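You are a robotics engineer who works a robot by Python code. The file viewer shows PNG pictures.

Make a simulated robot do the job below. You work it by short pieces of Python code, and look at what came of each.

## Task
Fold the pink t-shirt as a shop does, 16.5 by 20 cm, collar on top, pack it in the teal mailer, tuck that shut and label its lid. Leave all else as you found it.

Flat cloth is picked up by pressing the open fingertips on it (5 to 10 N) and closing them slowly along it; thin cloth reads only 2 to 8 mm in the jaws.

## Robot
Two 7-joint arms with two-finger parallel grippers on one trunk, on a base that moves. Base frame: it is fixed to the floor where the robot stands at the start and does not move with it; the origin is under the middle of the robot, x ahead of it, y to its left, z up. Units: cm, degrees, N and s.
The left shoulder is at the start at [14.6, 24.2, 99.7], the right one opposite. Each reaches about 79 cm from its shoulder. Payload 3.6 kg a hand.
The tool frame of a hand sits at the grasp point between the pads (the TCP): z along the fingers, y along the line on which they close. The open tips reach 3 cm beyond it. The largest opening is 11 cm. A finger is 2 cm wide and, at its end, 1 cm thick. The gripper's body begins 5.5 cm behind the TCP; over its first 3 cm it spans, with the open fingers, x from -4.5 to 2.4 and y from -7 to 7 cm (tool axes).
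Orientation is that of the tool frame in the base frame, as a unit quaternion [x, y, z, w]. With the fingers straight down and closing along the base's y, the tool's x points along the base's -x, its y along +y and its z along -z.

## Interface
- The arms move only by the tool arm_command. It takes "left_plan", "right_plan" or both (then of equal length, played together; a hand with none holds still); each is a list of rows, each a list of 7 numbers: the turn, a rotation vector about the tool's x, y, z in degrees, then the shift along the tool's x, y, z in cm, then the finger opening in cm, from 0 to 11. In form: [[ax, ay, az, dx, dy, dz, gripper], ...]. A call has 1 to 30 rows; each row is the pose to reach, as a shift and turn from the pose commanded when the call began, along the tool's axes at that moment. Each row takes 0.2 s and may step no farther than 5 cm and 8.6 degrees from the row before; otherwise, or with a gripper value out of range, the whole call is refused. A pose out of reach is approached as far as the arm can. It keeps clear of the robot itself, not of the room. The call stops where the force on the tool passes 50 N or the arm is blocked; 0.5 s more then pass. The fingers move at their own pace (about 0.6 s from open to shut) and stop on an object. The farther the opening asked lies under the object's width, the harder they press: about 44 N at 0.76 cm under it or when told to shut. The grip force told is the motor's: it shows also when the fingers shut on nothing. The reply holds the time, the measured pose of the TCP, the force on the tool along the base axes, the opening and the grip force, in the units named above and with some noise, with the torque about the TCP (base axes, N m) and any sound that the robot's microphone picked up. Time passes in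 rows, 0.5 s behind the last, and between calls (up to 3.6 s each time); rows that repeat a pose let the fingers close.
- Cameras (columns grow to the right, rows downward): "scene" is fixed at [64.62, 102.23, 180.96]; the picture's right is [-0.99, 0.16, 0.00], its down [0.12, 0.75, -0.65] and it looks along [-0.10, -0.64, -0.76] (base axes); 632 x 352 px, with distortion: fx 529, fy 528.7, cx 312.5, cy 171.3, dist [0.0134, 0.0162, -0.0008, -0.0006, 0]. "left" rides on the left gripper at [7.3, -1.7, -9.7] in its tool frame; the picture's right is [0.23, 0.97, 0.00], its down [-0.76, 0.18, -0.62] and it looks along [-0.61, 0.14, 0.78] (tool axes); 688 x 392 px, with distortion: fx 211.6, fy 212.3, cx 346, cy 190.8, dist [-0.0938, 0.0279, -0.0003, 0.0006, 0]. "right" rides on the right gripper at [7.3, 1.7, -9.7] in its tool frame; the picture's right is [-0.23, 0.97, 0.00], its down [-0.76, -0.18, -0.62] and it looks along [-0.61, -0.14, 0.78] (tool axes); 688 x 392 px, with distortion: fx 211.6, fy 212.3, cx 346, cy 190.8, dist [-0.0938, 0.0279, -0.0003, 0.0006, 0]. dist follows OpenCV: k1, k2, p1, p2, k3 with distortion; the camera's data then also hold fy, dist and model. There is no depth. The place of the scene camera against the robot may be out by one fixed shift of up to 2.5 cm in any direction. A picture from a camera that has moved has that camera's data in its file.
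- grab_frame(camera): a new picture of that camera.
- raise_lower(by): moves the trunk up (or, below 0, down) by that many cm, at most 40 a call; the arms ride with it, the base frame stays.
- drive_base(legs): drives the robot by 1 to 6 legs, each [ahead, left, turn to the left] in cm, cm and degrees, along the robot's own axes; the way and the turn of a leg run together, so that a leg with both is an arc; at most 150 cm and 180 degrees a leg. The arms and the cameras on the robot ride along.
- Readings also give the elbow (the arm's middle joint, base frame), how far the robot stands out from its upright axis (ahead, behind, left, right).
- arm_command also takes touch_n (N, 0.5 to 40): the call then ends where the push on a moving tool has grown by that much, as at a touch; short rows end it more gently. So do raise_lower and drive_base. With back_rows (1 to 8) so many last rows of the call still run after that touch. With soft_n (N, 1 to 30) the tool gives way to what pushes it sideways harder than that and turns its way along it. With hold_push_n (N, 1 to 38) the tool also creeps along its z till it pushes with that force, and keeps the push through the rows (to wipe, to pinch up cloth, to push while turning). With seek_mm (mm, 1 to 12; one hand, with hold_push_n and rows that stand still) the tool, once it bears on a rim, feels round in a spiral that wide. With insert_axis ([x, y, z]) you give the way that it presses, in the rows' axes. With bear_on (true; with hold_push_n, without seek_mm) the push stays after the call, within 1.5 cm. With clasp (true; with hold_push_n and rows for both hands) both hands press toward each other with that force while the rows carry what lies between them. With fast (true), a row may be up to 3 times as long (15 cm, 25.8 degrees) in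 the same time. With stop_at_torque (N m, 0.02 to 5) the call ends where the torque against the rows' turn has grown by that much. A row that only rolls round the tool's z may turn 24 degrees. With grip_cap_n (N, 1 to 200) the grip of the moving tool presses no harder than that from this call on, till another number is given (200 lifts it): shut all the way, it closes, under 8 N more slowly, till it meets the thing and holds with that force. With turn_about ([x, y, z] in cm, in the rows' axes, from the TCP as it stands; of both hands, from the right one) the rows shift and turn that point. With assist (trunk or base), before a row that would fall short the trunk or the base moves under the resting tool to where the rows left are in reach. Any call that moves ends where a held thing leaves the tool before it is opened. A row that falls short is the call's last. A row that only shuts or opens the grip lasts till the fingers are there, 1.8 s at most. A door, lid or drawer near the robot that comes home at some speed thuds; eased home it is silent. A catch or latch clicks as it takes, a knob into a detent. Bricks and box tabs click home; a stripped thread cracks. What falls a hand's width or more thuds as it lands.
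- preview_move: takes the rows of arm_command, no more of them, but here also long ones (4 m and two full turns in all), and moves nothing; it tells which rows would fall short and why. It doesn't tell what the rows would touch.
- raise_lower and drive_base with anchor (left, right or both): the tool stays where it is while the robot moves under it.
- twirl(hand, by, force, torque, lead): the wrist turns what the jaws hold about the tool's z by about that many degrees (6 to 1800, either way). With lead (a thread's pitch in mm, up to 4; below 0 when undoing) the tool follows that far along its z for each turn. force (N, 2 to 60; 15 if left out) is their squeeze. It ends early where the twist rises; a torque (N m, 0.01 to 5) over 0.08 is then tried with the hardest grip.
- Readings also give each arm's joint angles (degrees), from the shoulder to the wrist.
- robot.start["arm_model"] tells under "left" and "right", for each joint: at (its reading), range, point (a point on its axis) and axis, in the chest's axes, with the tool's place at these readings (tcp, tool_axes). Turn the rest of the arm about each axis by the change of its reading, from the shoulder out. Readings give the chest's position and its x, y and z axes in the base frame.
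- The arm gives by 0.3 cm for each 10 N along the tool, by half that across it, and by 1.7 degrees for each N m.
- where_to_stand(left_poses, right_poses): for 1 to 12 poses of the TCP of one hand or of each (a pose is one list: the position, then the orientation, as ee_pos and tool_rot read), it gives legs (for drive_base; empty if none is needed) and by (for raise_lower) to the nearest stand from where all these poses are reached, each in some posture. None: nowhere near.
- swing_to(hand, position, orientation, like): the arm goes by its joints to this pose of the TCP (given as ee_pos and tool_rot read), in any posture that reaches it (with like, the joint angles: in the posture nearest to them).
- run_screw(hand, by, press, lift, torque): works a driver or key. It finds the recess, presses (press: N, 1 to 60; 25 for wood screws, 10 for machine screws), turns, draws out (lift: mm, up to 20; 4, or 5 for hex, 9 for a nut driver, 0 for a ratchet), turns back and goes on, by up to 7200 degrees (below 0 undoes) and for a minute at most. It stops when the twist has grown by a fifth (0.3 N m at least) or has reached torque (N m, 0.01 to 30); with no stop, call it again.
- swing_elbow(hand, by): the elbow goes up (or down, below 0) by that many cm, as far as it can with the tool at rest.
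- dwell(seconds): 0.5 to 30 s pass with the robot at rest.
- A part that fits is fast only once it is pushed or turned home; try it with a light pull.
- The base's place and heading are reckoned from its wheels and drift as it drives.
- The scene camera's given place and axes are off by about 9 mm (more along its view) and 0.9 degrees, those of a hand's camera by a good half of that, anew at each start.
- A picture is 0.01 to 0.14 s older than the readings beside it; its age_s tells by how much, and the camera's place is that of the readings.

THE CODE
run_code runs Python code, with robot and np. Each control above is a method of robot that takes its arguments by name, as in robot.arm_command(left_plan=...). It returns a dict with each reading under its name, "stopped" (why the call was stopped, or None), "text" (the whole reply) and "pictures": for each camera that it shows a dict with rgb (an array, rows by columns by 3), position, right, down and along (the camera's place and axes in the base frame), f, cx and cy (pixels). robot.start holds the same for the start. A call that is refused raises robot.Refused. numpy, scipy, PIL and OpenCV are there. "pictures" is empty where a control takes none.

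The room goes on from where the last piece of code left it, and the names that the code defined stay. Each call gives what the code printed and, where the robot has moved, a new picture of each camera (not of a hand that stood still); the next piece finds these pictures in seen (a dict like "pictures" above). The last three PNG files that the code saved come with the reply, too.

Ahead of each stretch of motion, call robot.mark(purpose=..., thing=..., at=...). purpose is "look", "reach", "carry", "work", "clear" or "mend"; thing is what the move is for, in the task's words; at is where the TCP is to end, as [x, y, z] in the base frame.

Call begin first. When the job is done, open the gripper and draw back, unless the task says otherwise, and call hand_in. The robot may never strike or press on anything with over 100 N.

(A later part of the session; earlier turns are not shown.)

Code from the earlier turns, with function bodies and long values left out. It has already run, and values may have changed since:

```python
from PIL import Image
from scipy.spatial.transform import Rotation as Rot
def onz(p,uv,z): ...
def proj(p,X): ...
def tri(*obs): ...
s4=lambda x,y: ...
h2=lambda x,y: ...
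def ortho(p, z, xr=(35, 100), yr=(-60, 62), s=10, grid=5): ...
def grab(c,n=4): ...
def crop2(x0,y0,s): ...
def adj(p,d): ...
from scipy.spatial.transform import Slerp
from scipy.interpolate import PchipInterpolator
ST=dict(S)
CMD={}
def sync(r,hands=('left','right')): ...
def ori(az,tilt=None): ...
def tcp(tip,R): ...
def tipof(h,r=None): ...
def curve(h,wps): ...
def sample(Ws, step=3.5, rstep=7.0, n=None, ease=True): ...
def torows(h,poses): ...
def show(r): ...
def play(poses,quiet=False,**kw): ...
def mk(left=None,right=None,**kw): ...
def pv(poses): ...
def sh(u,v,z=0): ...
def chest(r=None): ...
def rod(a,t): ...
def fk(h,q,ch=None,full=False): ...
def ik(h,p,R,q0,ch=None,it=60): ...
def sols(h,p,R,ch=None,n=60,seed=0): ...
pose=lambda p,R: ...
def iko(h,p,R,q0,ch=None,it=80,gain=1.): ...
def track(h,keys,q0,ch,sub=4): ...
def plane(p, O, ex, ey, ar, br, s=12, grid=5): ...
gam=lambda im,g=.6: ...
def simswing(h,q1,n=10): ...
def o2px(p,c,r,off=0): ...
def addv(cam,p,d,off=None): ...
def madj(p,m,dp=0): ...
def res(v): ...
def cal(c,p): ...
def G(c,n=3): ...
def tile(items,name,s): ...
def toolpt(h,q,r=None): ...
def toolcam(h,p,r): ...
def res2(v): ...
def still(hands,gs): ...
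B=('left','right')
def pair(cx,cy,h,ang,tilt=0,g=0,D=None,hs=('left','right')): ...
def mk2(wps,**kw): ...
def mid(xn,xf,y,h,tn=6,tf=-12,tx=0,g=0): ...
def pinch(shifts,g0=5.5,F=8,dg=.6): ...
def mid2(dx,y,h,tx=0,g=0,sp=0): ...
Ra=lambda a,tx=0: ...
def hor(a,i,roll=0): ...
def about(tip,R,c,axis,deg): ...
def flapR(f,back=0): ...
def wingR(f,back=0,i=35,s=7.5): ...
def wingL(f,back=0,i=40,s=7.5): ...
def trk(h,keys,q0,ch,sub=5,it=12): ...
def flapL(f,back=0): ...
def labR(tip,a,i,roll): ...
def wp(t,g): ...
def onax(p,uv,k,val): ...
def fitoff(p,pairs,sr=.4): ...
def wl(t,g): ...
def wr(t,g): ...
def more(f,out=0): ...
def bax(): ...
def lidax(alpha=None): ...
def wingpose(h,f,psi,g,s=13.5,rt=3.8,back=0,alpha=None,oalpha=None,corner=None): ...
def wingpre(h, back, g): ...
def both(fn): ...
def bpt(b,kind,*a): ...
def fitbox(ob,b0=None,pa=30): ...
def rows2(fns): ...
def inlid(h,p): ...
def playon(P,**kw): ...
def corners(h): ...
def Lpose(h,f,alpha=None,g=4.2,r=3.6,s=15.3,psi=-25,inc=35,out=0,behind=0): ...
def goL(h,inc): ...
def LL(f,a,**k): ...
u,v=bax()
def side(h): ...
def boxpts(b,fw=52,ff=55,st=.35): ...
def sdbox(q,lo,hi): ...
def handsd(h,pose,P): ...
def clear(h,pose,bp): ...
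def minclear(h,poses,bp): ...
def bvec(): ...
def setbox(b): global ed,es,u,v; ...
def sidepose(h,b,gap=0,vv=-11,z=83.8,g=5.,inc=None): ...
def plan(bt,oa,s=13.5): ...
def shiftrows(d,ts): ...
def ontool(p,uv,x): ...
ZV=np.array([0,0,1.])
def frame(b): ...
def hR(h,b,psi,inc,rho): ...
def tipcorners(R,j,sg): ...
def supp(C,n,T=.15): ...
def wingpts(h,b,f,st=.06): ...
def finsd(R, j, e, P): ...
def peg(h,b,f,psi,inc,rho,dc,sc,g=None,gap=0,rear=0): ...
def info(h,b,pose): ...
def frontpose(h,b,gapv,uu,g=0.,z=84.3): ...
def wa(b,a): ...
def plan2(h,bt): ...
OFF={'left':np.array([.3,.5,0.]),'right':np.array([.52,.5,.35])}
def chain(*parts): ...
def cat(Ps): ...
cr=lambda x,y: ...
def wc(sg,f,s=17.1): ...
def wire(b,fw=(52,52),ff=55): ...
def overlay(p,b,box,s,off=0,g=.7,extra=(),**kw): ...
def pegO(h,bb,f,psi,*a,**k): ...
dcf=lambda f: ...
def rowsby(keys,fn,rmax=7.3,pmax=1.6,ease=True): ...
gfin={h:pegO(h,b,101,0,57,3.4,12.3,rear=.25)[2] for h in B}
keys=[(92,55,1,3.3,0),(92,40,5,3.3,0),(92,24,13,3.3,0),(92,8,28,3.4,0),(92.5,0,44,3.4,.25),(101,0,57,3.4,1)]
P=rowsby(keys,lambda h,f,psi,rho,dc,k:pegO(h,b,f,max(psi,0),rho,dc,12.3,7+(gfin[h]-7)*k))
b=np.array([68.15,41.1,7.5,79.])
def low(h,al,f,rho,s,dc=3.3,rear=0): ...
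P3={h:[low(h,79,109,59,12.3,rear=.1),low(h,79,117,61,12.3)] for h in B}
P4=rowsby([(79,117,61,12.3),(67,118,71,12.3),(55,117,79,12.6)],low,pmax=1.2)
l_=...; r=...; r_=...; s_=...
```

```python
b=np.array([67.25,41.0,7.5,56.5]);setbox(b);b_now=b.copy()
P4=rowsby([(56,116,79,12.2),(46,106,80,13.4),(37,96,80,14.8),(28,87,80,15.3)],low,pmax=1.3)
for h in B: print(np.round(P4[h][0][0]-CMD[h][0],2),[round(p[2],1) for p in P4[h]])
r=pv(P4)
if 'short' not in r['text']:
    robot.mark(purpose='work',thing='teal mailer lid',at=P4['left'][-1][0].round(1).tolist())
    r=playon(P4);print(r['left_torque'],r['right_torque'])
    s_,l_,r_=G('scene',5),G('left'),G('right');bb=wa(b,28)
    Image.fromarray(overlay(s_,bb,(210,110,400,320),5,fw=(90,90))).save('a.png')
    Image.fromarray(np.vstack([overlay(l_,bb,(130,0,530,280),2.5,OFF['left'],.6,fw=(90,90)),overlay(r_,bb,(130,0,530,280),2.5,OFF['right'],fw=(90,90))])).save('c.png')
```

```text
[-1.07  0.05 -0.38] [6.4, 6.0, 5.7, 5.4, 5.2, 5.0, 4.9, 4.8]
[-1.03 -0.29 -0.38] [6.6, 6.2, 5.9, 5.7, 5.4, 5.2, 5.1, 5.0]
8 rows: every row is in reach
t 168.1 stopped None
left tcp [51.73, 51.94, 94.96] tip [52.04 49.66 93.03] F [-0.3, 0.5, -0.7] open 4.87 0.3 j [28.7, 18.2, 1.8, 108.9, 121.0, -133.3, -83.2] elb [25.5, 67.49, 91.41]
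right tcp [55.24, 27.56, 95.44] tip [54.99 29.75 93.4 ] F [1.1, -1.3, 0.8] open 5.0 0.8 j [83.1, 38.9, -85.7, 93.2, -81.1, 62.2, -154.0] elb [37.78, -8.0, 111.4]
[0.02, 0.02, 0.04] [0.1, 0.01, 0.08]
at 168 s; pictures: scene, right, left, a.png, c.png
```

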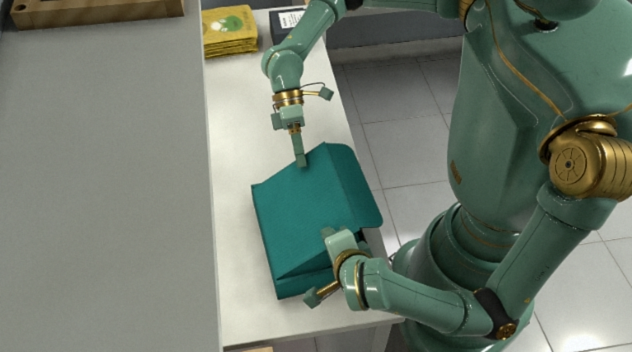

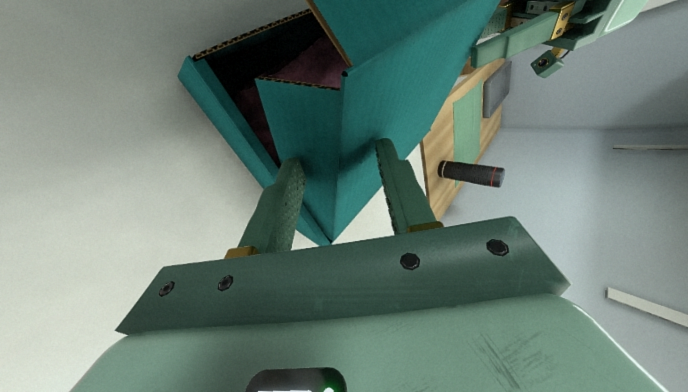

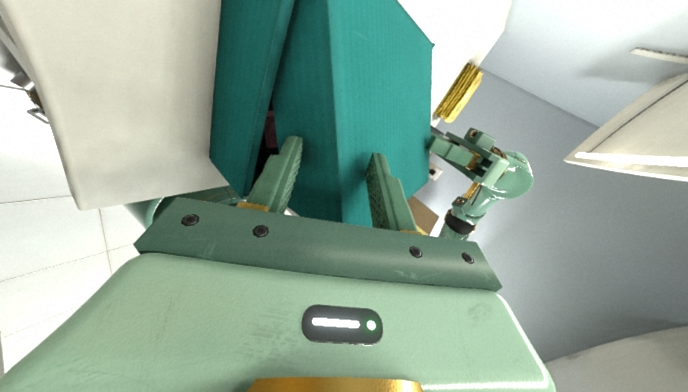

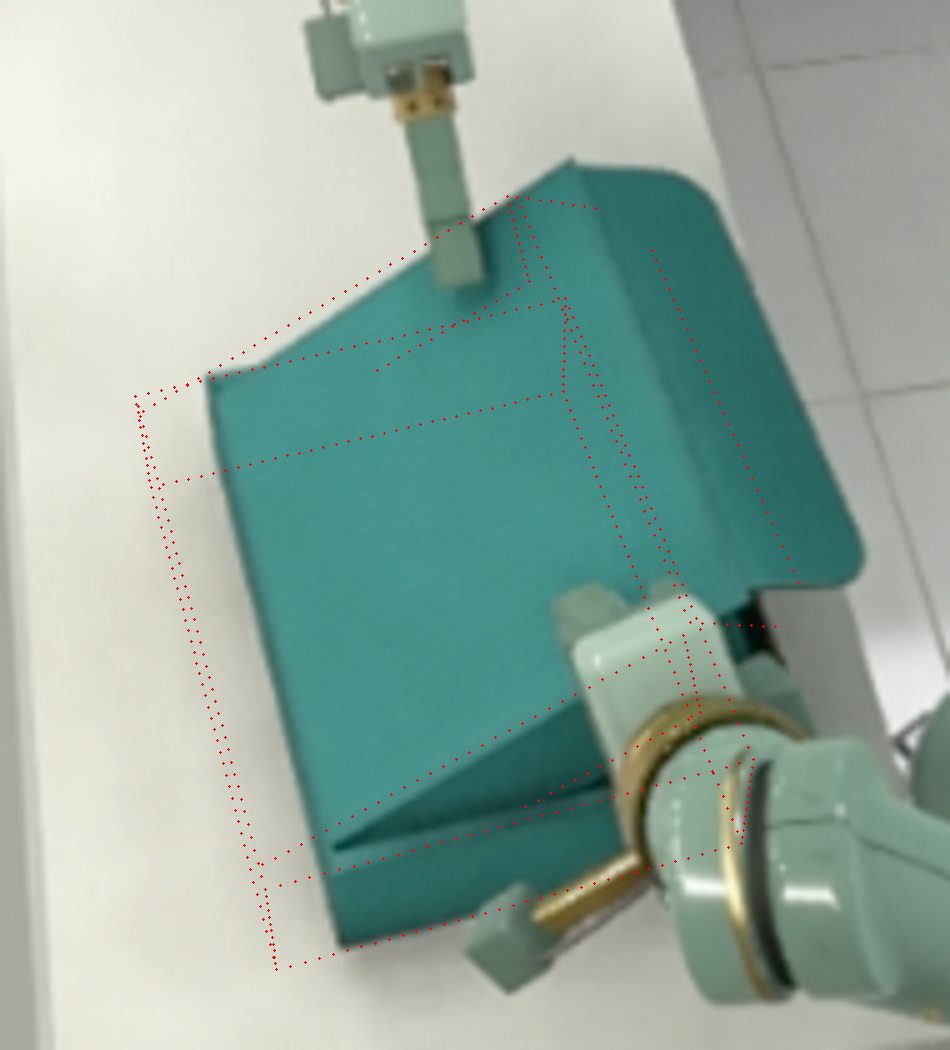

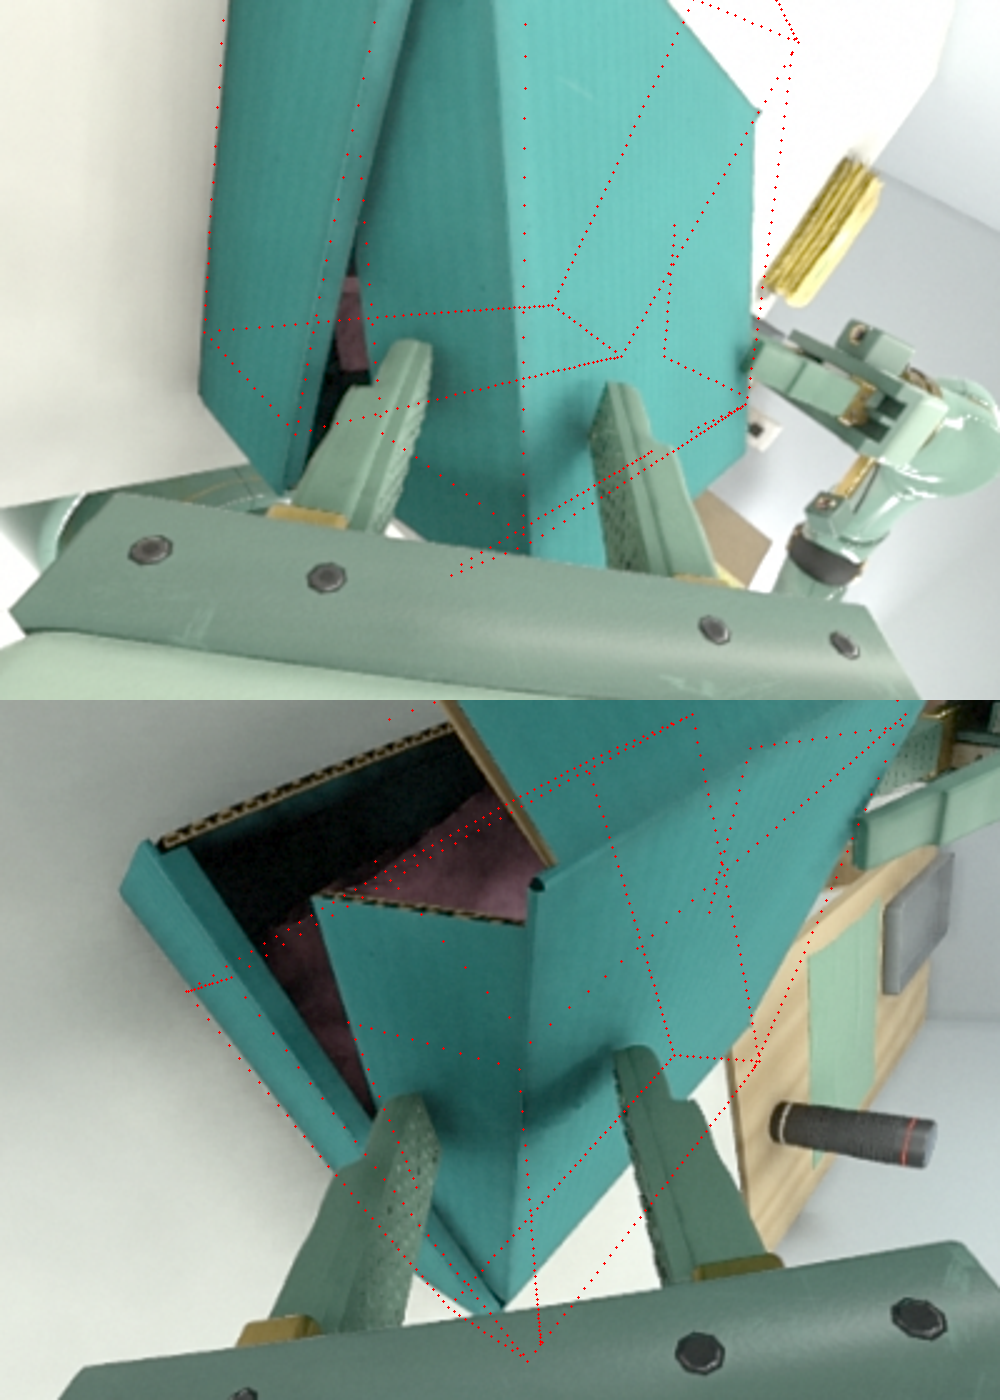

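```python
ca=crop2(210,110,5);cl=crop2(130,0,2.5);cr=lambda x,y:cl(x,y-700)
ob=[('scene',s_,('b',.15,-12.6,86.9),ca(207,376)),('scene',s_,('b',.15,12.6,80),ca(343,945)),('scene',s_,('l',-11.25,19.4),ca(578,165)),('scene',s_,('l',11.25,19.4),ca(752,590)),
('right',r_,('b',-20.1,-12.6,86.9),cr(150,840)),('right',r_,('b',-20.1,-12.6,80),cr(120,888)),('right',r_,('l',-11.6,19.4),cr(538,885)),('right',r_,wc(-1,90),cr(315,897)),
('left',l_,('b',-20.1,12.6,80),cl(199,392)),('left',l_,('b',.15,-12.6,86.9),cl(760,112))]
bb,o=fitbox(ob,[64,40.6,7.5,34])
Image.fromarray(overlay(s_,bb,(240,130,400,310),6,fw=(90,90))).save('a.png')
Image.fromarray(np.vstack([overlay(l_,bb,(130,0,530,280),2.5,o['left'],.6,fw=(90,90)),overlay(r_,bb,(130,0,530,280),2.5,o['right'],fw=(90,90))])).save('c.png')
for h in B: print(info(h,bb,CMD[h]))
```

```text
box [64.19 40.32  6.65 31.48] res [-0.1, -0.4, 0.6, -0.2, -0.1, 0.6, -0.4, 0.5, 0.2, -1.1, 0.7, 2.3, -0.1, 1.1, -0.7, -2.2, 0.1, 0.2, -0.0, -0.3]
left told-real [ 0.24  0.38 -0.12] [0.05 0.18 0.26]
right told-real [0.76 0.79 0.95] [ 0.23 -0.32 -0.03]
('F', [-0.4, 2.8, 13.1], 'R', [2.6, -0.7, 14.2], 'g', 4.8)
('F', [-0.2, 2.7, 12.8], 'R', [3.1, -0.8, 14.0], 'g', 5.0)
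at 168 s; pictures: a.png, c.png
```

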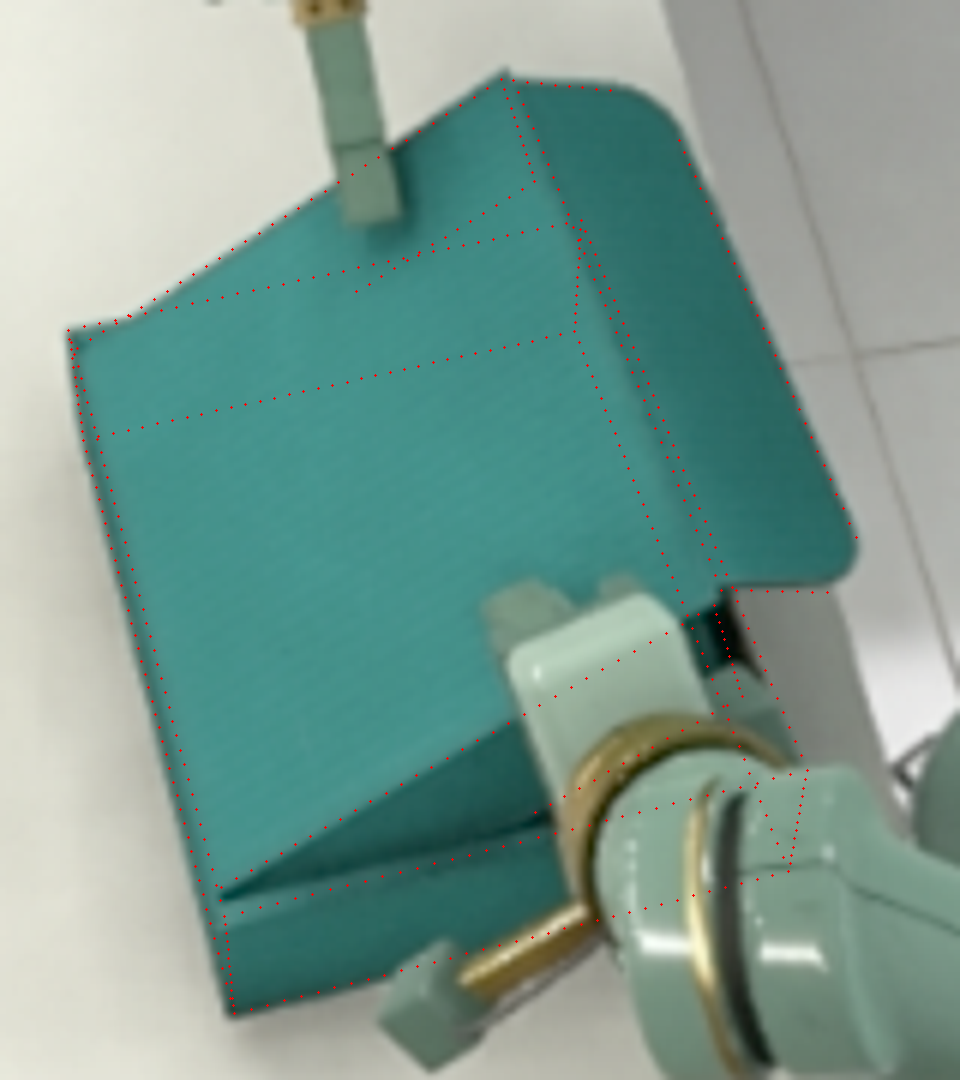

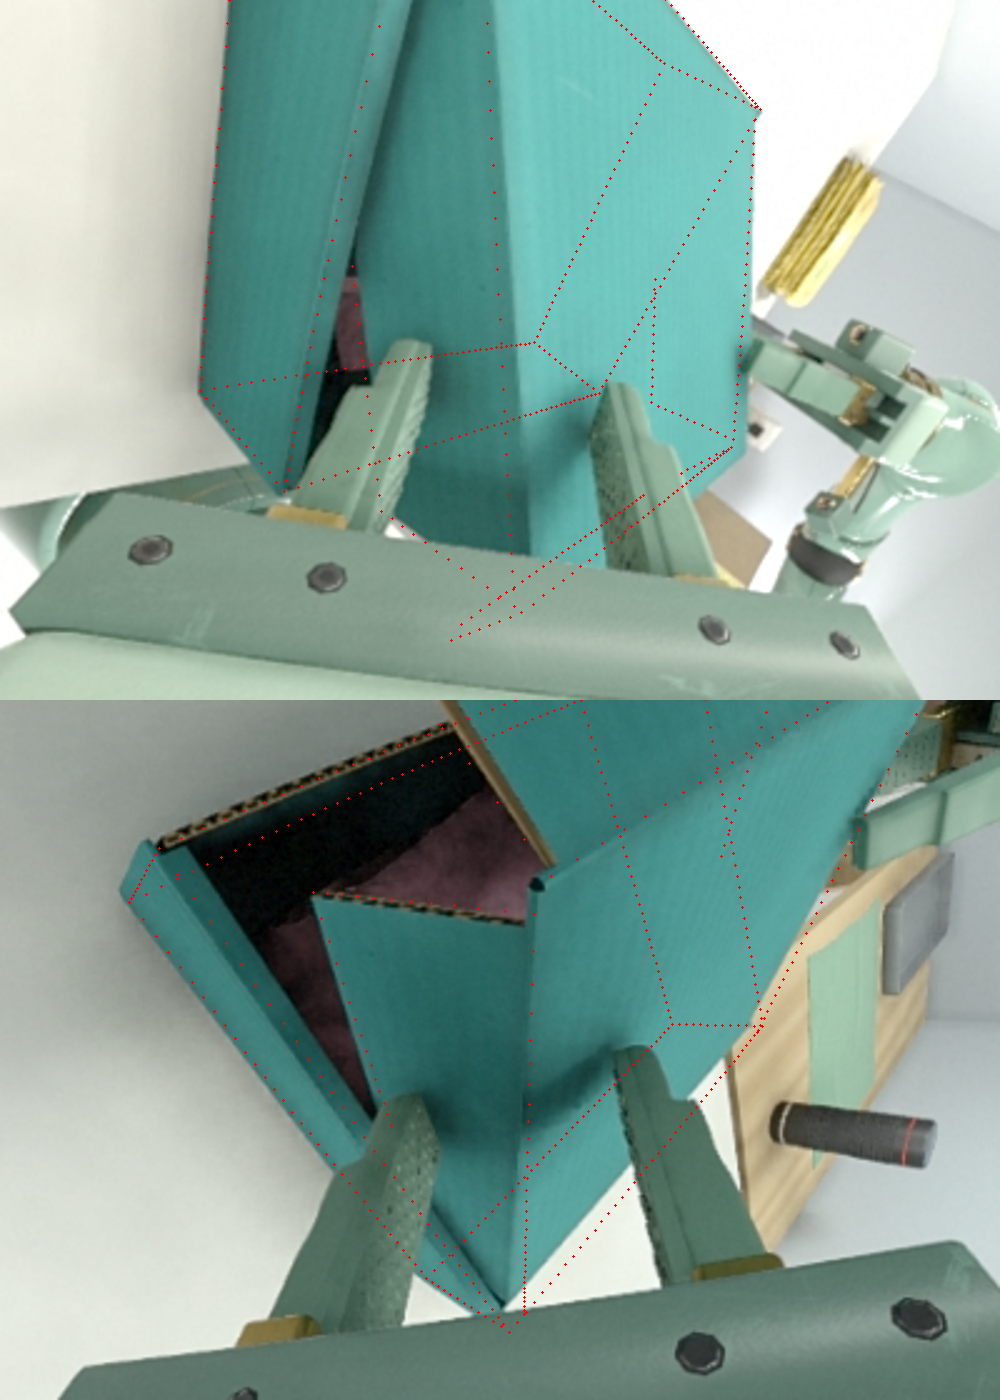

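```python
b=np.array([64.2,40.35,6.7,32.8]);setbox(b);b_now=b.copy()
OFF={'left':np.array([.28,.4,-.05]),'right':np.array([.65,.55,.5])}
LT=.25 # lid's outer face over the model plane
def stopL(b,al,inc,rho,g,uu,gap=0,lift=0):
    """left hand: lower finger behind the rear wall (its tip at u=uu), upper finger on the lid at angle al"""
    H,u,v,es,ed=frame(wa(b,al));R,j=hR('left',b,0,inc,rho)
    _,m=supp(tipcorners(R,j,-1),-v);e=H+(.15+gap+m)*v+uu*u
    sp,m2=supp(tipcorners(R,j,1),ed,.03);dz=(-LT-lift-m2-(e+g*j-H)@ed)/(ZV@ed);e=e+dz*ZV
    stopL.info=dict(zlow=round(float((e+supp(tipcorners(R,j,-1),-ZV,.03)[0])[2]),1),zc=round(float((e+supp(tipcorners(R,j,-1),-v-.1*ZV,.01)[0])[2]),1),s=round(float((e+g*j+sp-H)@es),1),u=round(float((e+g*j+sp-H)@u),1))
    return [tcp(e+j*g/2,R)+OFF['left'],R,g]
for inc,rho,g,uu in((40,139,9.9,4),(48,135,10,4),(52,130,10,4),(52,130,10,6),(56,128,10.5,4),(56,128,10.5,6),(48,130,9,6),(60,125,10.8,5)):
    s=''
    for al in(23,12,0):
        p=stopL(b,al,inc,rho,g,uu);c=clear('left',p,boxpts(wa(b,al),90,100));s+=f" | {al} {stopL.info} {min(c['lid'][1],c['body'][1])}"
    q,e,m=iko('left',p[0],p[1],ST['left_joint angles'],None,120)
    print(inc,rho,g,uu,s,q.round(),round(e,1))
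```

```text
40 139 9.9 4  | 23 {'zlow': 85.0, 'zc': 85.4, 's': 8.1, 'u': 0.3} 1.2 | 12 {'zlow': 83.4, 'zc': 83.8, 's': 7.5, 'u': 0.3} 0.3 | 0 {'zlow': 81.9, 'zc': 82.3, 's': 7.3, 'u': 0.3} -0.7 [  40.    9.   -9.   77.   97. -111. -171.] 0.0
48 135 10 4  | 23 {'zlow': 85.1, 'zc': 85.5, 's': 7.6, 'u': -0.8} 2.0 | 12 {'zlow': 83.6, 'zc': 84.0, 's': 7.1, 'u': -0.8} 0.9 | 0 {'zlow': 82.1, 'zc': 82.5, 's': 6.9, 'u': -0.8} -0.2 [  46.   16.  -25.   78.   97. -103. -161.] 0.0
52 130 10 4  | 23 {'zlow': 84.8, 'zc': 85.2, 's': 6.9, 'u': -1.6} 2.1 | 12 {'zlow': 83.5, 'zc': 83.9, 's': 6.5, 'u': -1.6} 1.3 | 0 {'zlow': 82.2, 'zc': 82.5, 's': 6.3, 'u': -1.6} 0.0 [  51.   20.  -35.   77.   98.  -98. -154.] 0.0
52 130 10 6  | 23 {'zlow': 84.8, 'zc': 85.2, 's': 6.9, 'u': 0.4} 2.7 | 12 {'zlow': 83.5, 'zc': 83.9, 's': 6.5, 'u': 0.4} 2.3 | 0 {'zlow': 82.2, 'zc': 82.5, 's': 6.3, 'u': 0.4} 1.3 [  49.   20.  -30.   78.   99. -102. -154.] 0.0
56 128 10.5 4  | 23 {'zlow': 85.0, 'zc': 85.3, 's': 7.0, 'u': -2.4} 2.6 | 12 {'zlow': 83.6, 'zc': 84.0, 's': 6.5, 'u': -2.4} 1.8 | 0 {'zlow': 82.3, 'zc': 82.6, 's': 6.3, 'u': -2.4} 0.9 [  55.   21.  -42.   77.   99.  -97. -148.] 0.0
56 128 10.5 6  | 23 {'zlow': 85.0, 'zc': 85.3, 's': 7.0, 'u': -0.4} 3.1 | 12 {'zlow': 83.6, 'zc': 84.0, 's': 6.5, 'u': -0.4} 2.6 | 0 {'zlow': 82.3, 'zc': 82.6, 's': 6.3, 'u': -0.4} 1.5 [  53.   22.  -38.   78.   99. -100. -149.] 0.0
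48 130 9 6  | 23 {'zlow': 84.6, 'zc': 85.1, 's': 6.2, 'u': 1.3} 2.3 | 12 {'zlow': 83.4, 'zc': 83.8, 's': 5.8, 'u': 1.3} 2.1 | 0 {'zlow': 82.2, 'zc': 82.6, 's': 5.6, 'u': 1.3} 1.2 [  46.   17.  -23.   77.   99. -105. -158.] 0.0
60 125 10.8 5  | 23 {'zlow': 85.1, 'zc': 85.4, 's': 6.7, 'u': -2.2} 3.2 | 12 {'zlow': 83.8, 'zc': 84.1, 's': 6.2, 'u': -2.2} 2.6 | 0 {'zlow': 82.5, 'zc': 82.8, 's': 6.0, 'u': -2.2} 1.6 [  58.   22.  -47.   77.   99.  -97. -143.] 0.0
at 168 s; pictures: none, as the robot has not moved
```

```python
OFB={h:OFF[h].copy() for h in B};OFA={h:OFF[h].copy() for h in B}
def low2(h,al,s,gap): return pegO(h,wa(b,al),90,0,80,3.0,s,gap=gap,rear=.1)
P0={h:[low2(h,al,s,gp) for al,s,gp in((32,13.6,.25),(29.5,14.6,.3),(26.5,15.2,.35),(24.5,15.5,.4),(24,15.5,.4))] for h in B}
for h in B:
    for p in P0[h]: p[2]=CMD[h][2] if abs(p[2]-CMD[h][2])<.3 else p[2]
    print(h,np.round(P0[h][0][0]-CMD[h][0],2),[round(p[2],1) for p in P0[h]],info(h,wa(b,24),P0[h][-1]),clear(h,P0[h][-1],boxpts(wa(b,24),90))['body'])
SL=(54,132,10.6,5.5)
sv=list(CMD['left']);CMD['left']=list(P0['left'][-1]);p0,R0_,g0=CMD['left']
w2=stopL(b,24,48,124,10.4,14.7,gap=1.0,lift=.8);w3=stopL(b,24,*SL,gap=.8,lift=.6)
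sl=Slerp([0,1],Rot.concatenate([R0_,w2[1]]))
w1=(p0*.62+w2[0]*.38+1.0*u+[0,0,.5],sl(.38),7.)
P1=mk(left=[w1,w2,w3],step=2.2,rstep=7.2);CMD['left']=sv
bp=boxpts(wa(b,24),90)
for p in P1['left']: c=clear('left',p,bp);print({k:[float(x) for x in c[k][:2]] for k in('lid','wing','body')},round(p[2],1))
P={'left':P0['left']+P1['left'],'right':P0['right']+[P0['right'][-1]]*len(P1['left'])}
r=pv(P)
```

```text
left [-1.02 -0.1   0.3 ] [4.8, 4.8, 4.5, 4.4, 4.4] ('F', [-0.5, 3.1, 16.1], 'R', [2.2, -0.3, 16.7], 'g', 4.4) (np.float64(2.8), np.float64(10.6), np.float64(12.9))
right [-1.27 -0.29  0.55] [5.0, 5.0, 4.7, 4.6, 4.6] ('F', [-0.5, 3.1, 16.0], 'R', [2.5, -0.3, 16.7], 'g', 4.6) (np.float64(2.9), np.float64(10.7), np.float64(14.9))
{'lid': [0.5, 6.4], 'wing': [1.1, 6.5], 'body': [2.6, 10.7]} 4.8
{'lid': [1.1, 6.7], 'wing': [1.9, 6.8], 'body': [2.5, 11.0]} 5.9
{'lid': [1.5, 7.0], 'wing': [2.2, 7.0], 'body': [2.4, 10.9]} 6.9
{'lid': [1.6, 6.9], 'wing': [2.6, 6.9], 'body': [2.0, 10.4]} 7.7
{'lid': [1.6, 6.7], 'wing': [2.8, 6.7], 'body': [1.8, 9.6]} 8.5
{'lid': [1.5, 6.4], 'wing': [2.9, 6.4], 'body': [1.7, 8.8]} 9.3
{'lid': [1.2, 6.0], 'wing': [2.9, 6.0], 'body': [2.4, 8.4]} 10.0
{'lid': [0.9, 5.7], 'wing': [2.8, 5.7], 'body': [2.5, 8.2]} 10.4
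{'lid': [0.7, 5.0], 'wing': [3.5, 5.0], 'body': [1.6, 7.5]} 10.5
{'lid': [0.6, 4.3], 'wing': [2.5, 4.3], 'body': [1.1, 6.3]} 10.5
{'lid': [0.6, 3.8], 'wing': [1.8, 3.8], 'body': [1.0, 5.1]} 10.6
{'lid': [0.7, 3.6], 'wing': [3.0, 3.6], 'body': [0.8, 4.2]} 10.6
{'lid': [0.8, 3.6], 'wing': [3.6, 3.6], 'body': [0.8, 4.1]} 10.6
18 rows: every row is in reach
at 168 s; pictures: scene
```

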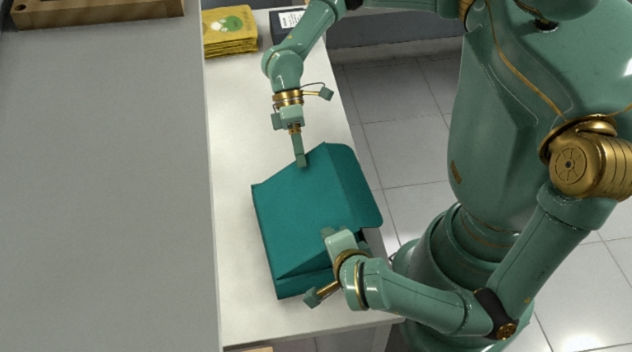

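```python
robot.mark(purpose='work',thing='teal mailer lid',at=P0['left'][-1][0].round(1).tolist())
r=playon(P0)
if not r['stopped']:
    robot.mark(purpose='reach',thing='teal mailer rear wall and lid',at=P1['left'][-1][0].round(1).tolist())
    r=playon(P1)
s_,l_,r_=G('scene',5),G('left'),G('right');bb=wa(b,24)
Image.fromarray(overlay(s_,bb,(240,130,400,310),6,fw=(90,90))).save('a.png')
Image.fromarray(np.vstack([overlay(l_,bb,(130,0,530,280),2.5,OFF['left'],.6,fw=(90,90)),overlay(r_,bb,(130,0,530,280),2.5,OFF['right'],fw=(90,90))])).save('c.png')
```

```text
t 169.8 stopped None
left tcp [48.43, 51.79, 94.14] tip [48.71 49.5  92.22] F [0.0, -0.2, -0.3] open 4.39 0.2 j [22.7, 19.7, 2.7, 115.3, 122.1, -131.7, -83.1] elb [22.48, 68.31, 90.43]
right tcp [51.72, 26.8, 94.74] tip [51.5  28.99 92.7 ] F [0.4, 0.0, 0.0] open 4.72 0.9 j [81.4, 44.0, -86.5, 102.9, -84.2, 57.6, -147.3] elb [35.98, -10.19, 111.11]
t 172.9 stopped None
left tcp [62.12, 44.25, 91.16] tip [62.34 42.48 88.74] F [0.2, -0.5, -0.8] open 10.69 0.1 j [46.5, -1.3, -2.6, 80.4, 89.3, -136.1, -145.8] elb [34.0, 56.82, 95.39]
right tcp [51.75, 26.78, 94.73] tip [51.52 28.97 92.69] F [0.9, -0.1, -0.1] open 4.72 0.5 j [81.4, 44.0, -86.5, 102.8, -84.2, 57.6, -147.3] elb [35.98, -10.19, 111.11]
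at 173 s; pictures: scene, right, left, a.png, c.png
```

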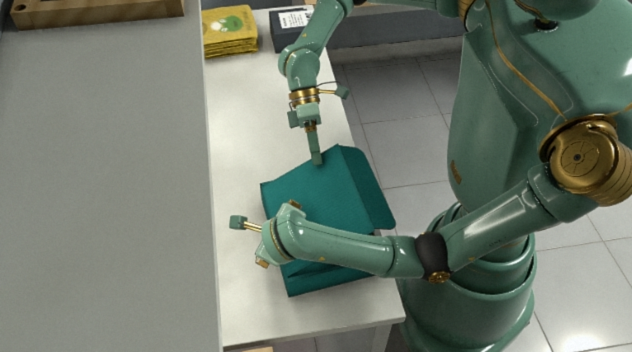

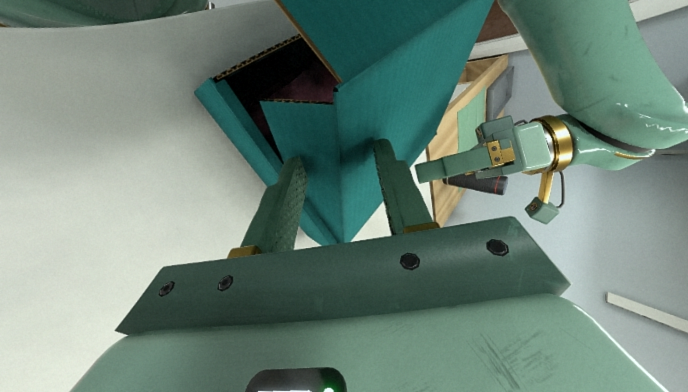

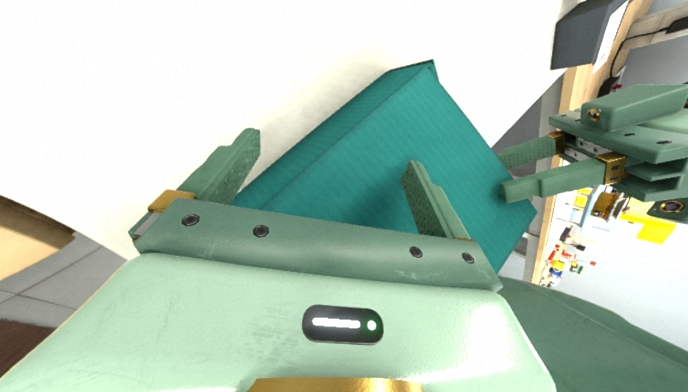

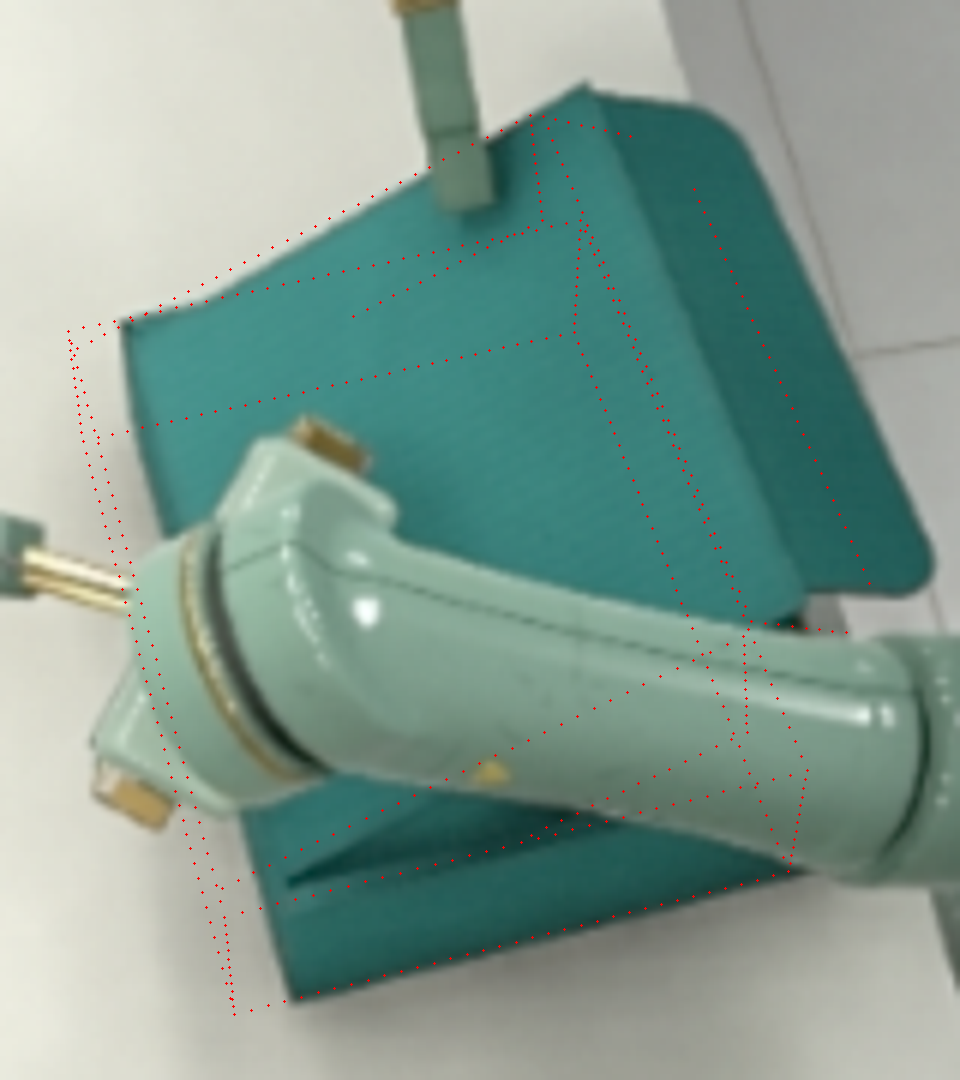

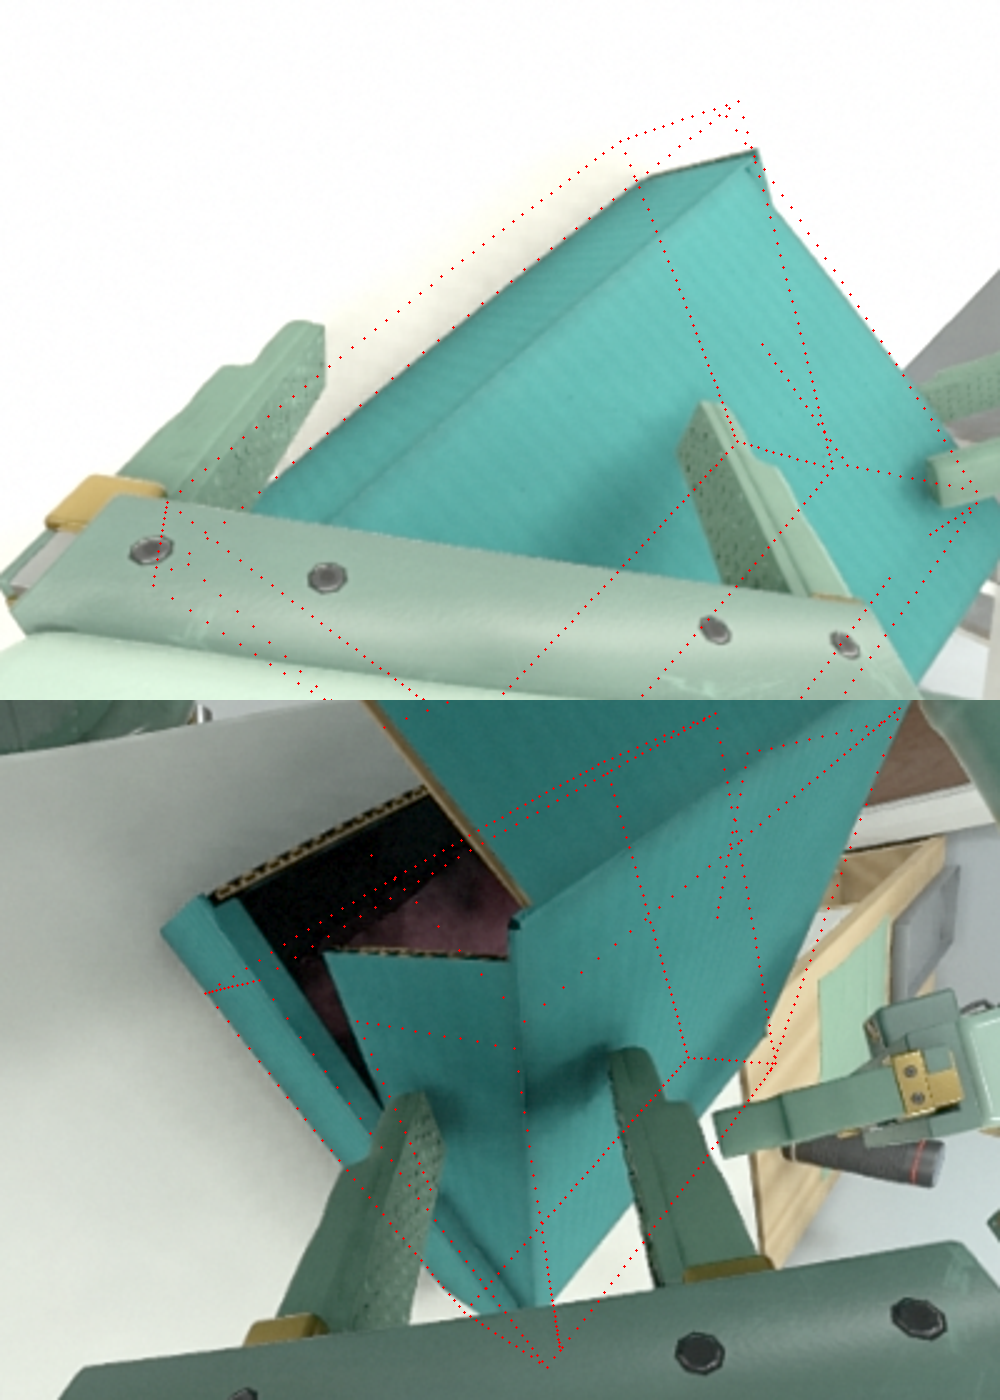

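```python
ca=crop2(240,130,6)
ob=[('scene',s_,('b',.15,-12.6,86.9),ca(121,323)),('scene',s_,('b',.15,12.6,80),ca(293,1002)),('scene',s_,('l',-11.25,19.4,-.2),ca(592,92)),('scene',s_,('l',11.25,19.4,-.2),ca(805,592)),
('right',r_,('b',-20.1,-12.6,86.9),cr(208,893)),('right',r_,('b',-20.1,-12.6,80),cr(163,930)),('right',r_,('l',-11.6,19.4),cr(513,922)),('right',r_,wc(-1,90),cr(323,951)),
('left',l_,('b',.15,-12.6,80),cl(645,177)),('left',l_,('b',.15,-12.6,86.9),cl(757,150))]
bb,o=fitbox(ob,[62,40.2,7.5,27])
Image.fromarray(overlay(s_,bb,(240,130,400,310),6,fw=(90,90))).save('a.png')
Image.fromarray(np.vstack([overlay(l_,bb,(130,0,530,280),2.5,o['left'],.6,fw=(90,90)),overlay(r_,bb,(130,0,530,280),2.5,o['right'],fw=(90,90))])).save('c.png')
print(info('right',bb,CMD['right']))
```

```text
box [62.14 40.11  6.94 25.32] res [-0.1, -1.1, 0.4, -1.0, -0.8, 0.7, 0.4, 1.1, -1.0, -0.4, -0.3, 1.2, -1.0, 0.9, 2.5, -2.0, -1.1, 0.2, 0.8, -0.1]
left told-real [ 0.28  0.03 -0.1 ] [ 0.29 -0.02 -0.03]
right told-real [0.65 0.6  1.25] [0.11 0.08 0.13]
('F', [-0.5, 2.6, 14.1], 'R', [2.6, -0.7, 14.8], 'g', 4.6)
at 173 s; pictures: a.png, c.png
```

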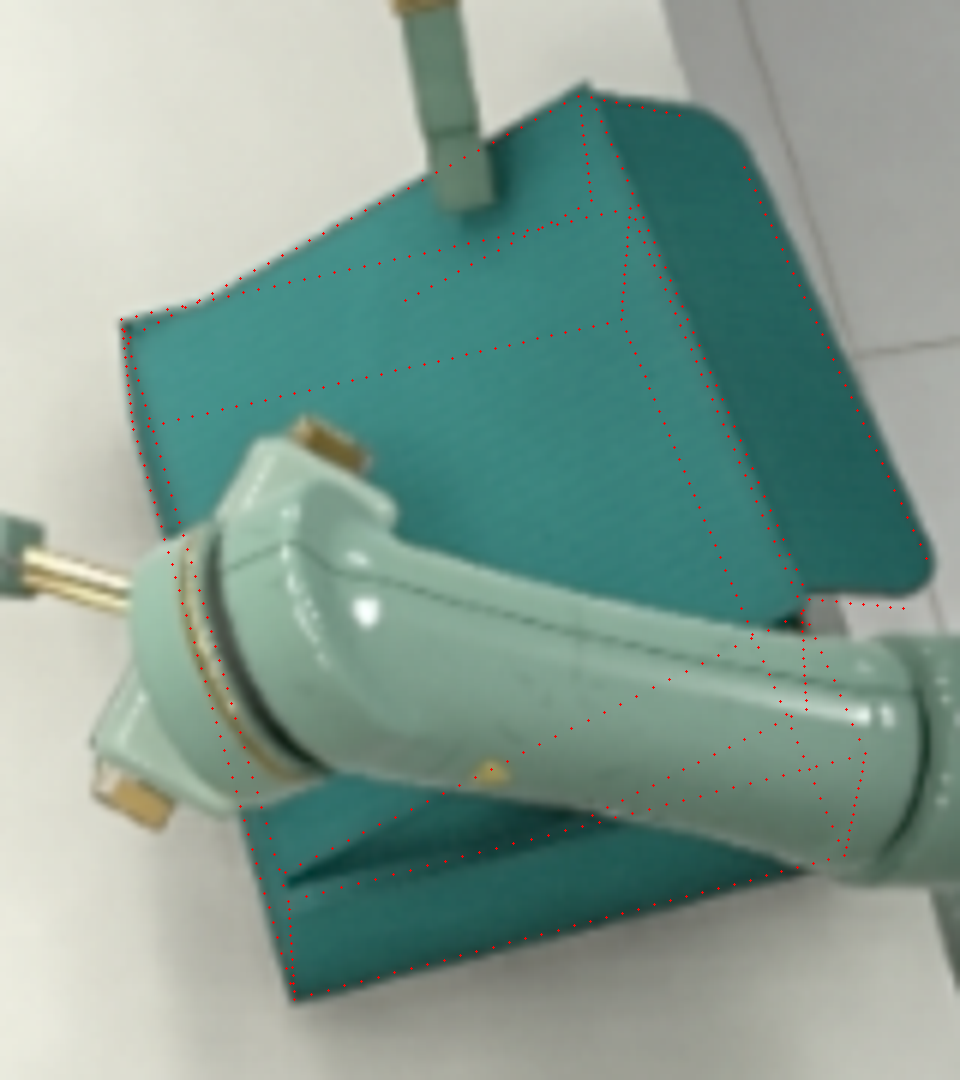

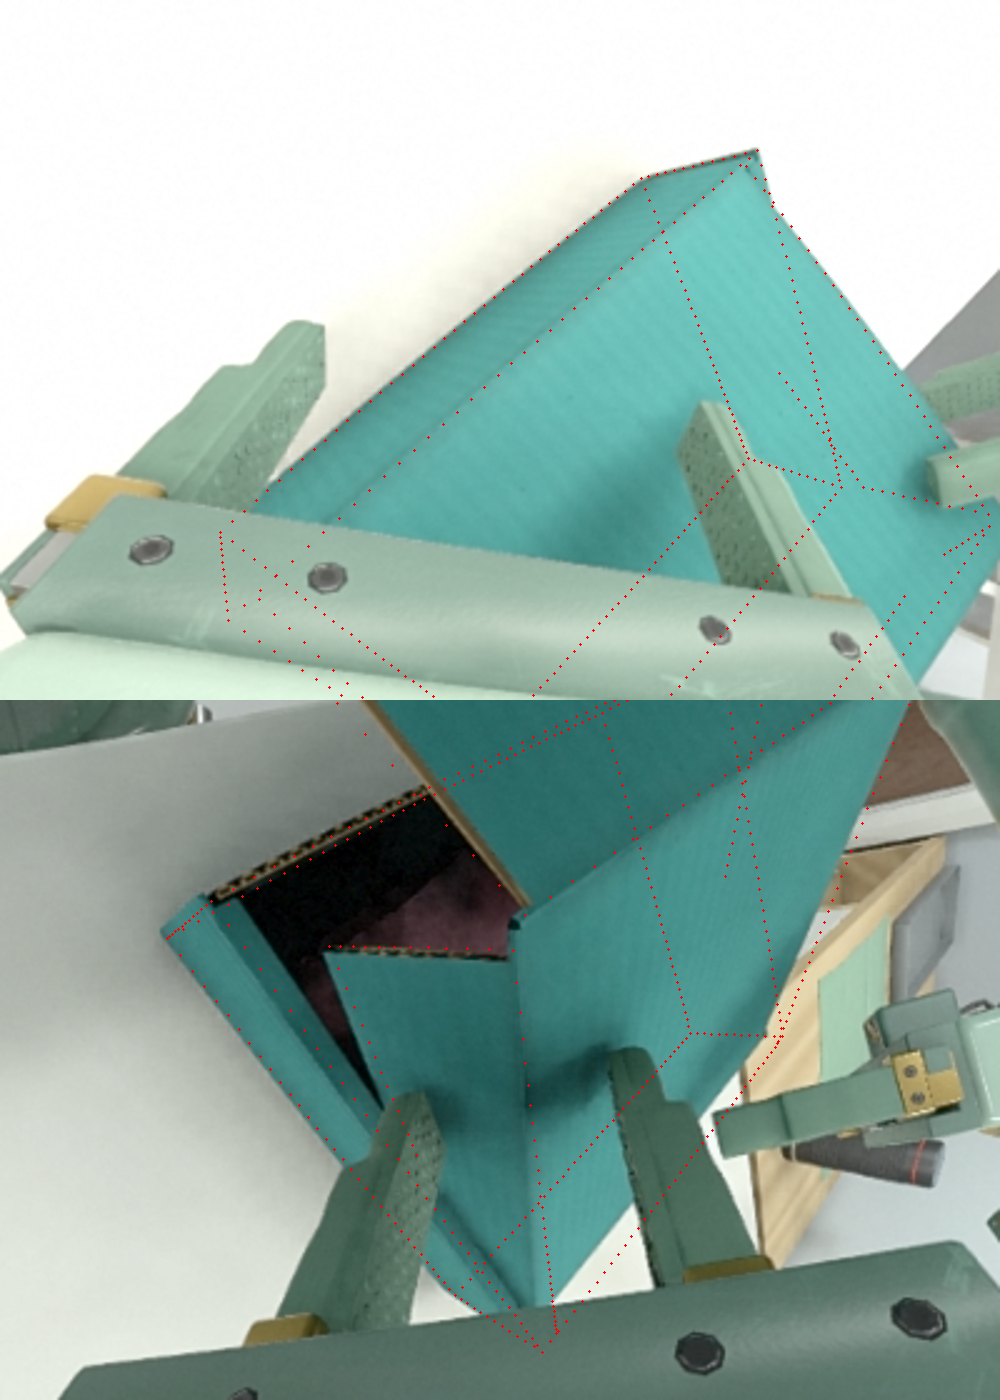

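```python
b=np.array([62.15,40.1,7.0,26.]);setbox(b);b_now=b.copy();LT=.35
OFF={'left':np.array([.28,.15,-.1]),'right':np.array([.6,.5,.45])}
SL=(54,132,10.6,5.2);AL=23.5
PL=mk(left=[stopL(b,AL,*SL,gap=.25,lift=.8),stopL(b,AL,*SL,gap=0.0,lift=0)],step=1.1)
def shoe(b,vf,z0,uu=2.2,g=8.,tilt=0):
    H,u,v,es,ed=frame(b);R=ori(180+b[2],-tilt*u)
    return [tcp(H+(vf-.95)*v+uu*u+(z0-87)*ZV,R)+OFF['right'],R,g]
p0,R0_,g0=CMD['right'];z0_=R0_.as_matrix()[:,2];t=shoe(b,-24.6,90.3);sl=Slerp([0,1],Rot.concatenate([R0_,t[1]]))
print(np.degrees((R0_.inv()*t[1]).magnitude()))
WR=[(p0-2.2*z0_+[0,0,.5],R0_,5.2),(p0-4.0*u-5.0*v+[0,0,1.5],sl(.2),5.8),(t[0]-15*u-1.0*v+[0,0,1.8],sl(.55),6.8),t]
PR=mk(right=WR,step=3.0,rstep=7)
bp=boxpts(wa(b,AL),90)
for p in PR['right']: c=clear('right',p,bp);print(p[0].round(1),{k:[float(x) for x in c[k][:2]] for k in('lid','flap','wing','body')},round(p[2],1))
n1,n2=len(PL['left']),len(PR['right'])
P={'left':PL['left']+[PL['left'][-1]]*(n2+3),'right':[list(CMD['right'])]*n1+PR['right']+[shoe(b,-22,88.5),shoe(b,-20,87.6),shoe(b,-18.8,87.5)]}
r=pv(P)
```

```text
48.052784519614185
[52.  25.6 96. ] {'lid': [1.6, 8.0], 'flap': [4.8, 8.3], 'wing': [1.3, 8.0], 'body': [4.2, 12.1]} 4.9
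[51.6 23.9 96.7] {'lid': [2.9, 9.5], 'flap': [4.4, 9.7], 'wing': [3.0, 9.5], 'body': [5.5, 13.9]} 5.3
[49.1 22.2 96.4] {'lid': [1.6, 9.7], 'flap': [2.0, 9.9], 'wing': [1.6, 9.8], 'body': [6.5, 15.0]} 5.6
[46.4 21.8 96.2] {'lid': [0.7, 9.2], 'flap': [1.0, 9.5], 'wing': [0.9, 9.4], 'body': [6.6, 14.9]} 5.9
[43.2 22.3 96. ] {'lid': [2.4, 8.3], 'flap': [1.2, 8.5], 'wing': [2.8, 8.4], 'body': [6.2, 14.4]} 6.2
[40.1 23.2 95.8] {'lid': [5.4, 7.6], 'flap': [2.3, 7.7], 'wing': [5.9, 7.8], 'body': [6.8, 13.8]} 6.4
[38.2 24.3 95.6] {'lid': [7.3, 7.5], 'flap': [3.0, 7.6], 'wing': [7.9, 7.8], 'body': [7.6, 13.4]} 6.7
[37.8 25.6 95.4] {'lid': [7.5, 7.1], 'flap': [2.9, 7.1], 'wing': [8.5, 7.4], 'body': [7.4, 13.0]} 6.9
[37.5 27.5 95.1] {'lid': [7.5, 6.6], 'flap': [2.7, 6.5], 'wing': [8.1, 6.9], 'body': [7.1, 12.5]} 7.2
[37.4 29.9 94.8] {'lid': [7.4, 6.1], 'flap': [2.5, 6.0], 'wing': [7.9, 6.5], 'body': [6.9, 12.0]} 7.4
[37.2 32.8 94.5] {'lid': [7.3, 5.7], 'flap': [2.2, 5.5], 'wing': [7.9, 6.0], 'body': [6.6, 11.8]} 7.6
[37.1 36.  94.1] {'lid': [7.0, 5.4], 'flap': [1.9, 5.3], 'wing': [8.7, 6.5], 'body': [6.2, 11.9]} 7.8
[37.1 38.6 93.9] {'lid': [6.8, 5.3], 'flap': [1.7, 5.2], 'wing': [8.6, 6.9], 'body': [5.9, 11.9]} 7.9
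[37.1 39.7 93.8] {'lid': [6.7, 5.2], 'flap': [1.6, 5.2], 'wing': [7.8, 6.1], 'body': [5.8, 12.0]} 8.0
23 rows: every row is in reach
at 173 s; pictures: scene
```

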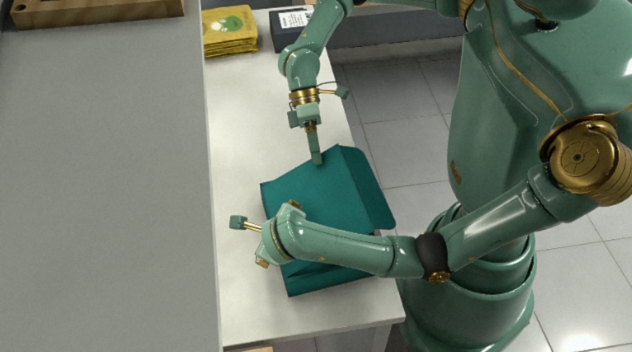

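```python
WR=[(p0-2.2*z0_+[0,0,.6],R0_,5.2),(p0-4.9*u-5.0*v+[0,0,2.3],sl(.15),5.8),(t[0]-15.5*u-1.0*v+[0,0,2.0],sl(.55),6.8),t]
PR=mk(right=WR,step=3.0,rstep=7);print(minclear('right',PR['right'],bp))
robot.mark(purpose='work',thing='teal mailer lid',at=PL['left'][-1][0].round(1).tolist())
r=playon(PL,touch_n=10)
if not r['stopped']:
    robot.mark(purpose='reach',thing='teal mailer tuck flap',at=t[0].round(1).tolist())
    r=playon(PR)
s_,l_,r_=G('scene',5),G('left'),G('right');bb=wa(b,AL)
Image.fromarray(overlay(s_,bb,(240,130,420,310),6,fw=(90,90))).save('a.png')
Image.fromarray(np.vstack([overlay(l_,bb,(130,0,600,280),2.3,OFF['left'],.6,fw=(90,90)),overlay(r_,bb,(130,0,600,280),2.3,OFF['right'],fw=(90,90))])).save('c.png')
```

```text
{'lid': [1.6, 5.2, 10.0], 'flap': [1.6, 5.2, 10.2], 'wing': [1.3, 6.0, 10.1], 'body': [4.2, 11.8, 16.3]}
t 174.7 stopped None
left tcp [59.32, 43.37, 91.01] tip [59.54 41.6  88.6 ] F [1.3, 0.6, 3.1] open 10.71 1.0 j [41.6, -1.5, -4.0, 88.8, 92.5, -139.4, -140.0] elb [31.92, 56.69, 93.7]
right tcp [51.72, 26.79, 94.71] tip [51.5  28.98 92.67] F [0.2, -0.1, -0.9] open 4.72 0.0 j [81.4, 43.9, -86.5, 102.8, -84.2, 57.6, -147.3] elb [35.98, -10.19, 111.11]
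t 178.1 stopped None
left tcp [59.36, 43.32, 90.9] tip [59.57 41.55 88.49] F [1.0, -0.7, 1.9] open 10.69 0.4 j [41.7, -1.5, -4.0, 88.6, 92.6, -139.4, -139.9] elb [32.0, 56.7, 93.59]
right tcp [37.07, 40.25, 93.76] tip [37.08 40.26 90.76] F [0.0, -0.3, 0.0] open 7.92 0.1 j [101.6, -1.0, -102.3, 108.9, -118.7, 92.2, -104.2] elb [43.7, 12.8, 119.22]
at 178 s; pictures: scene, right, left, a.png, c.png
```

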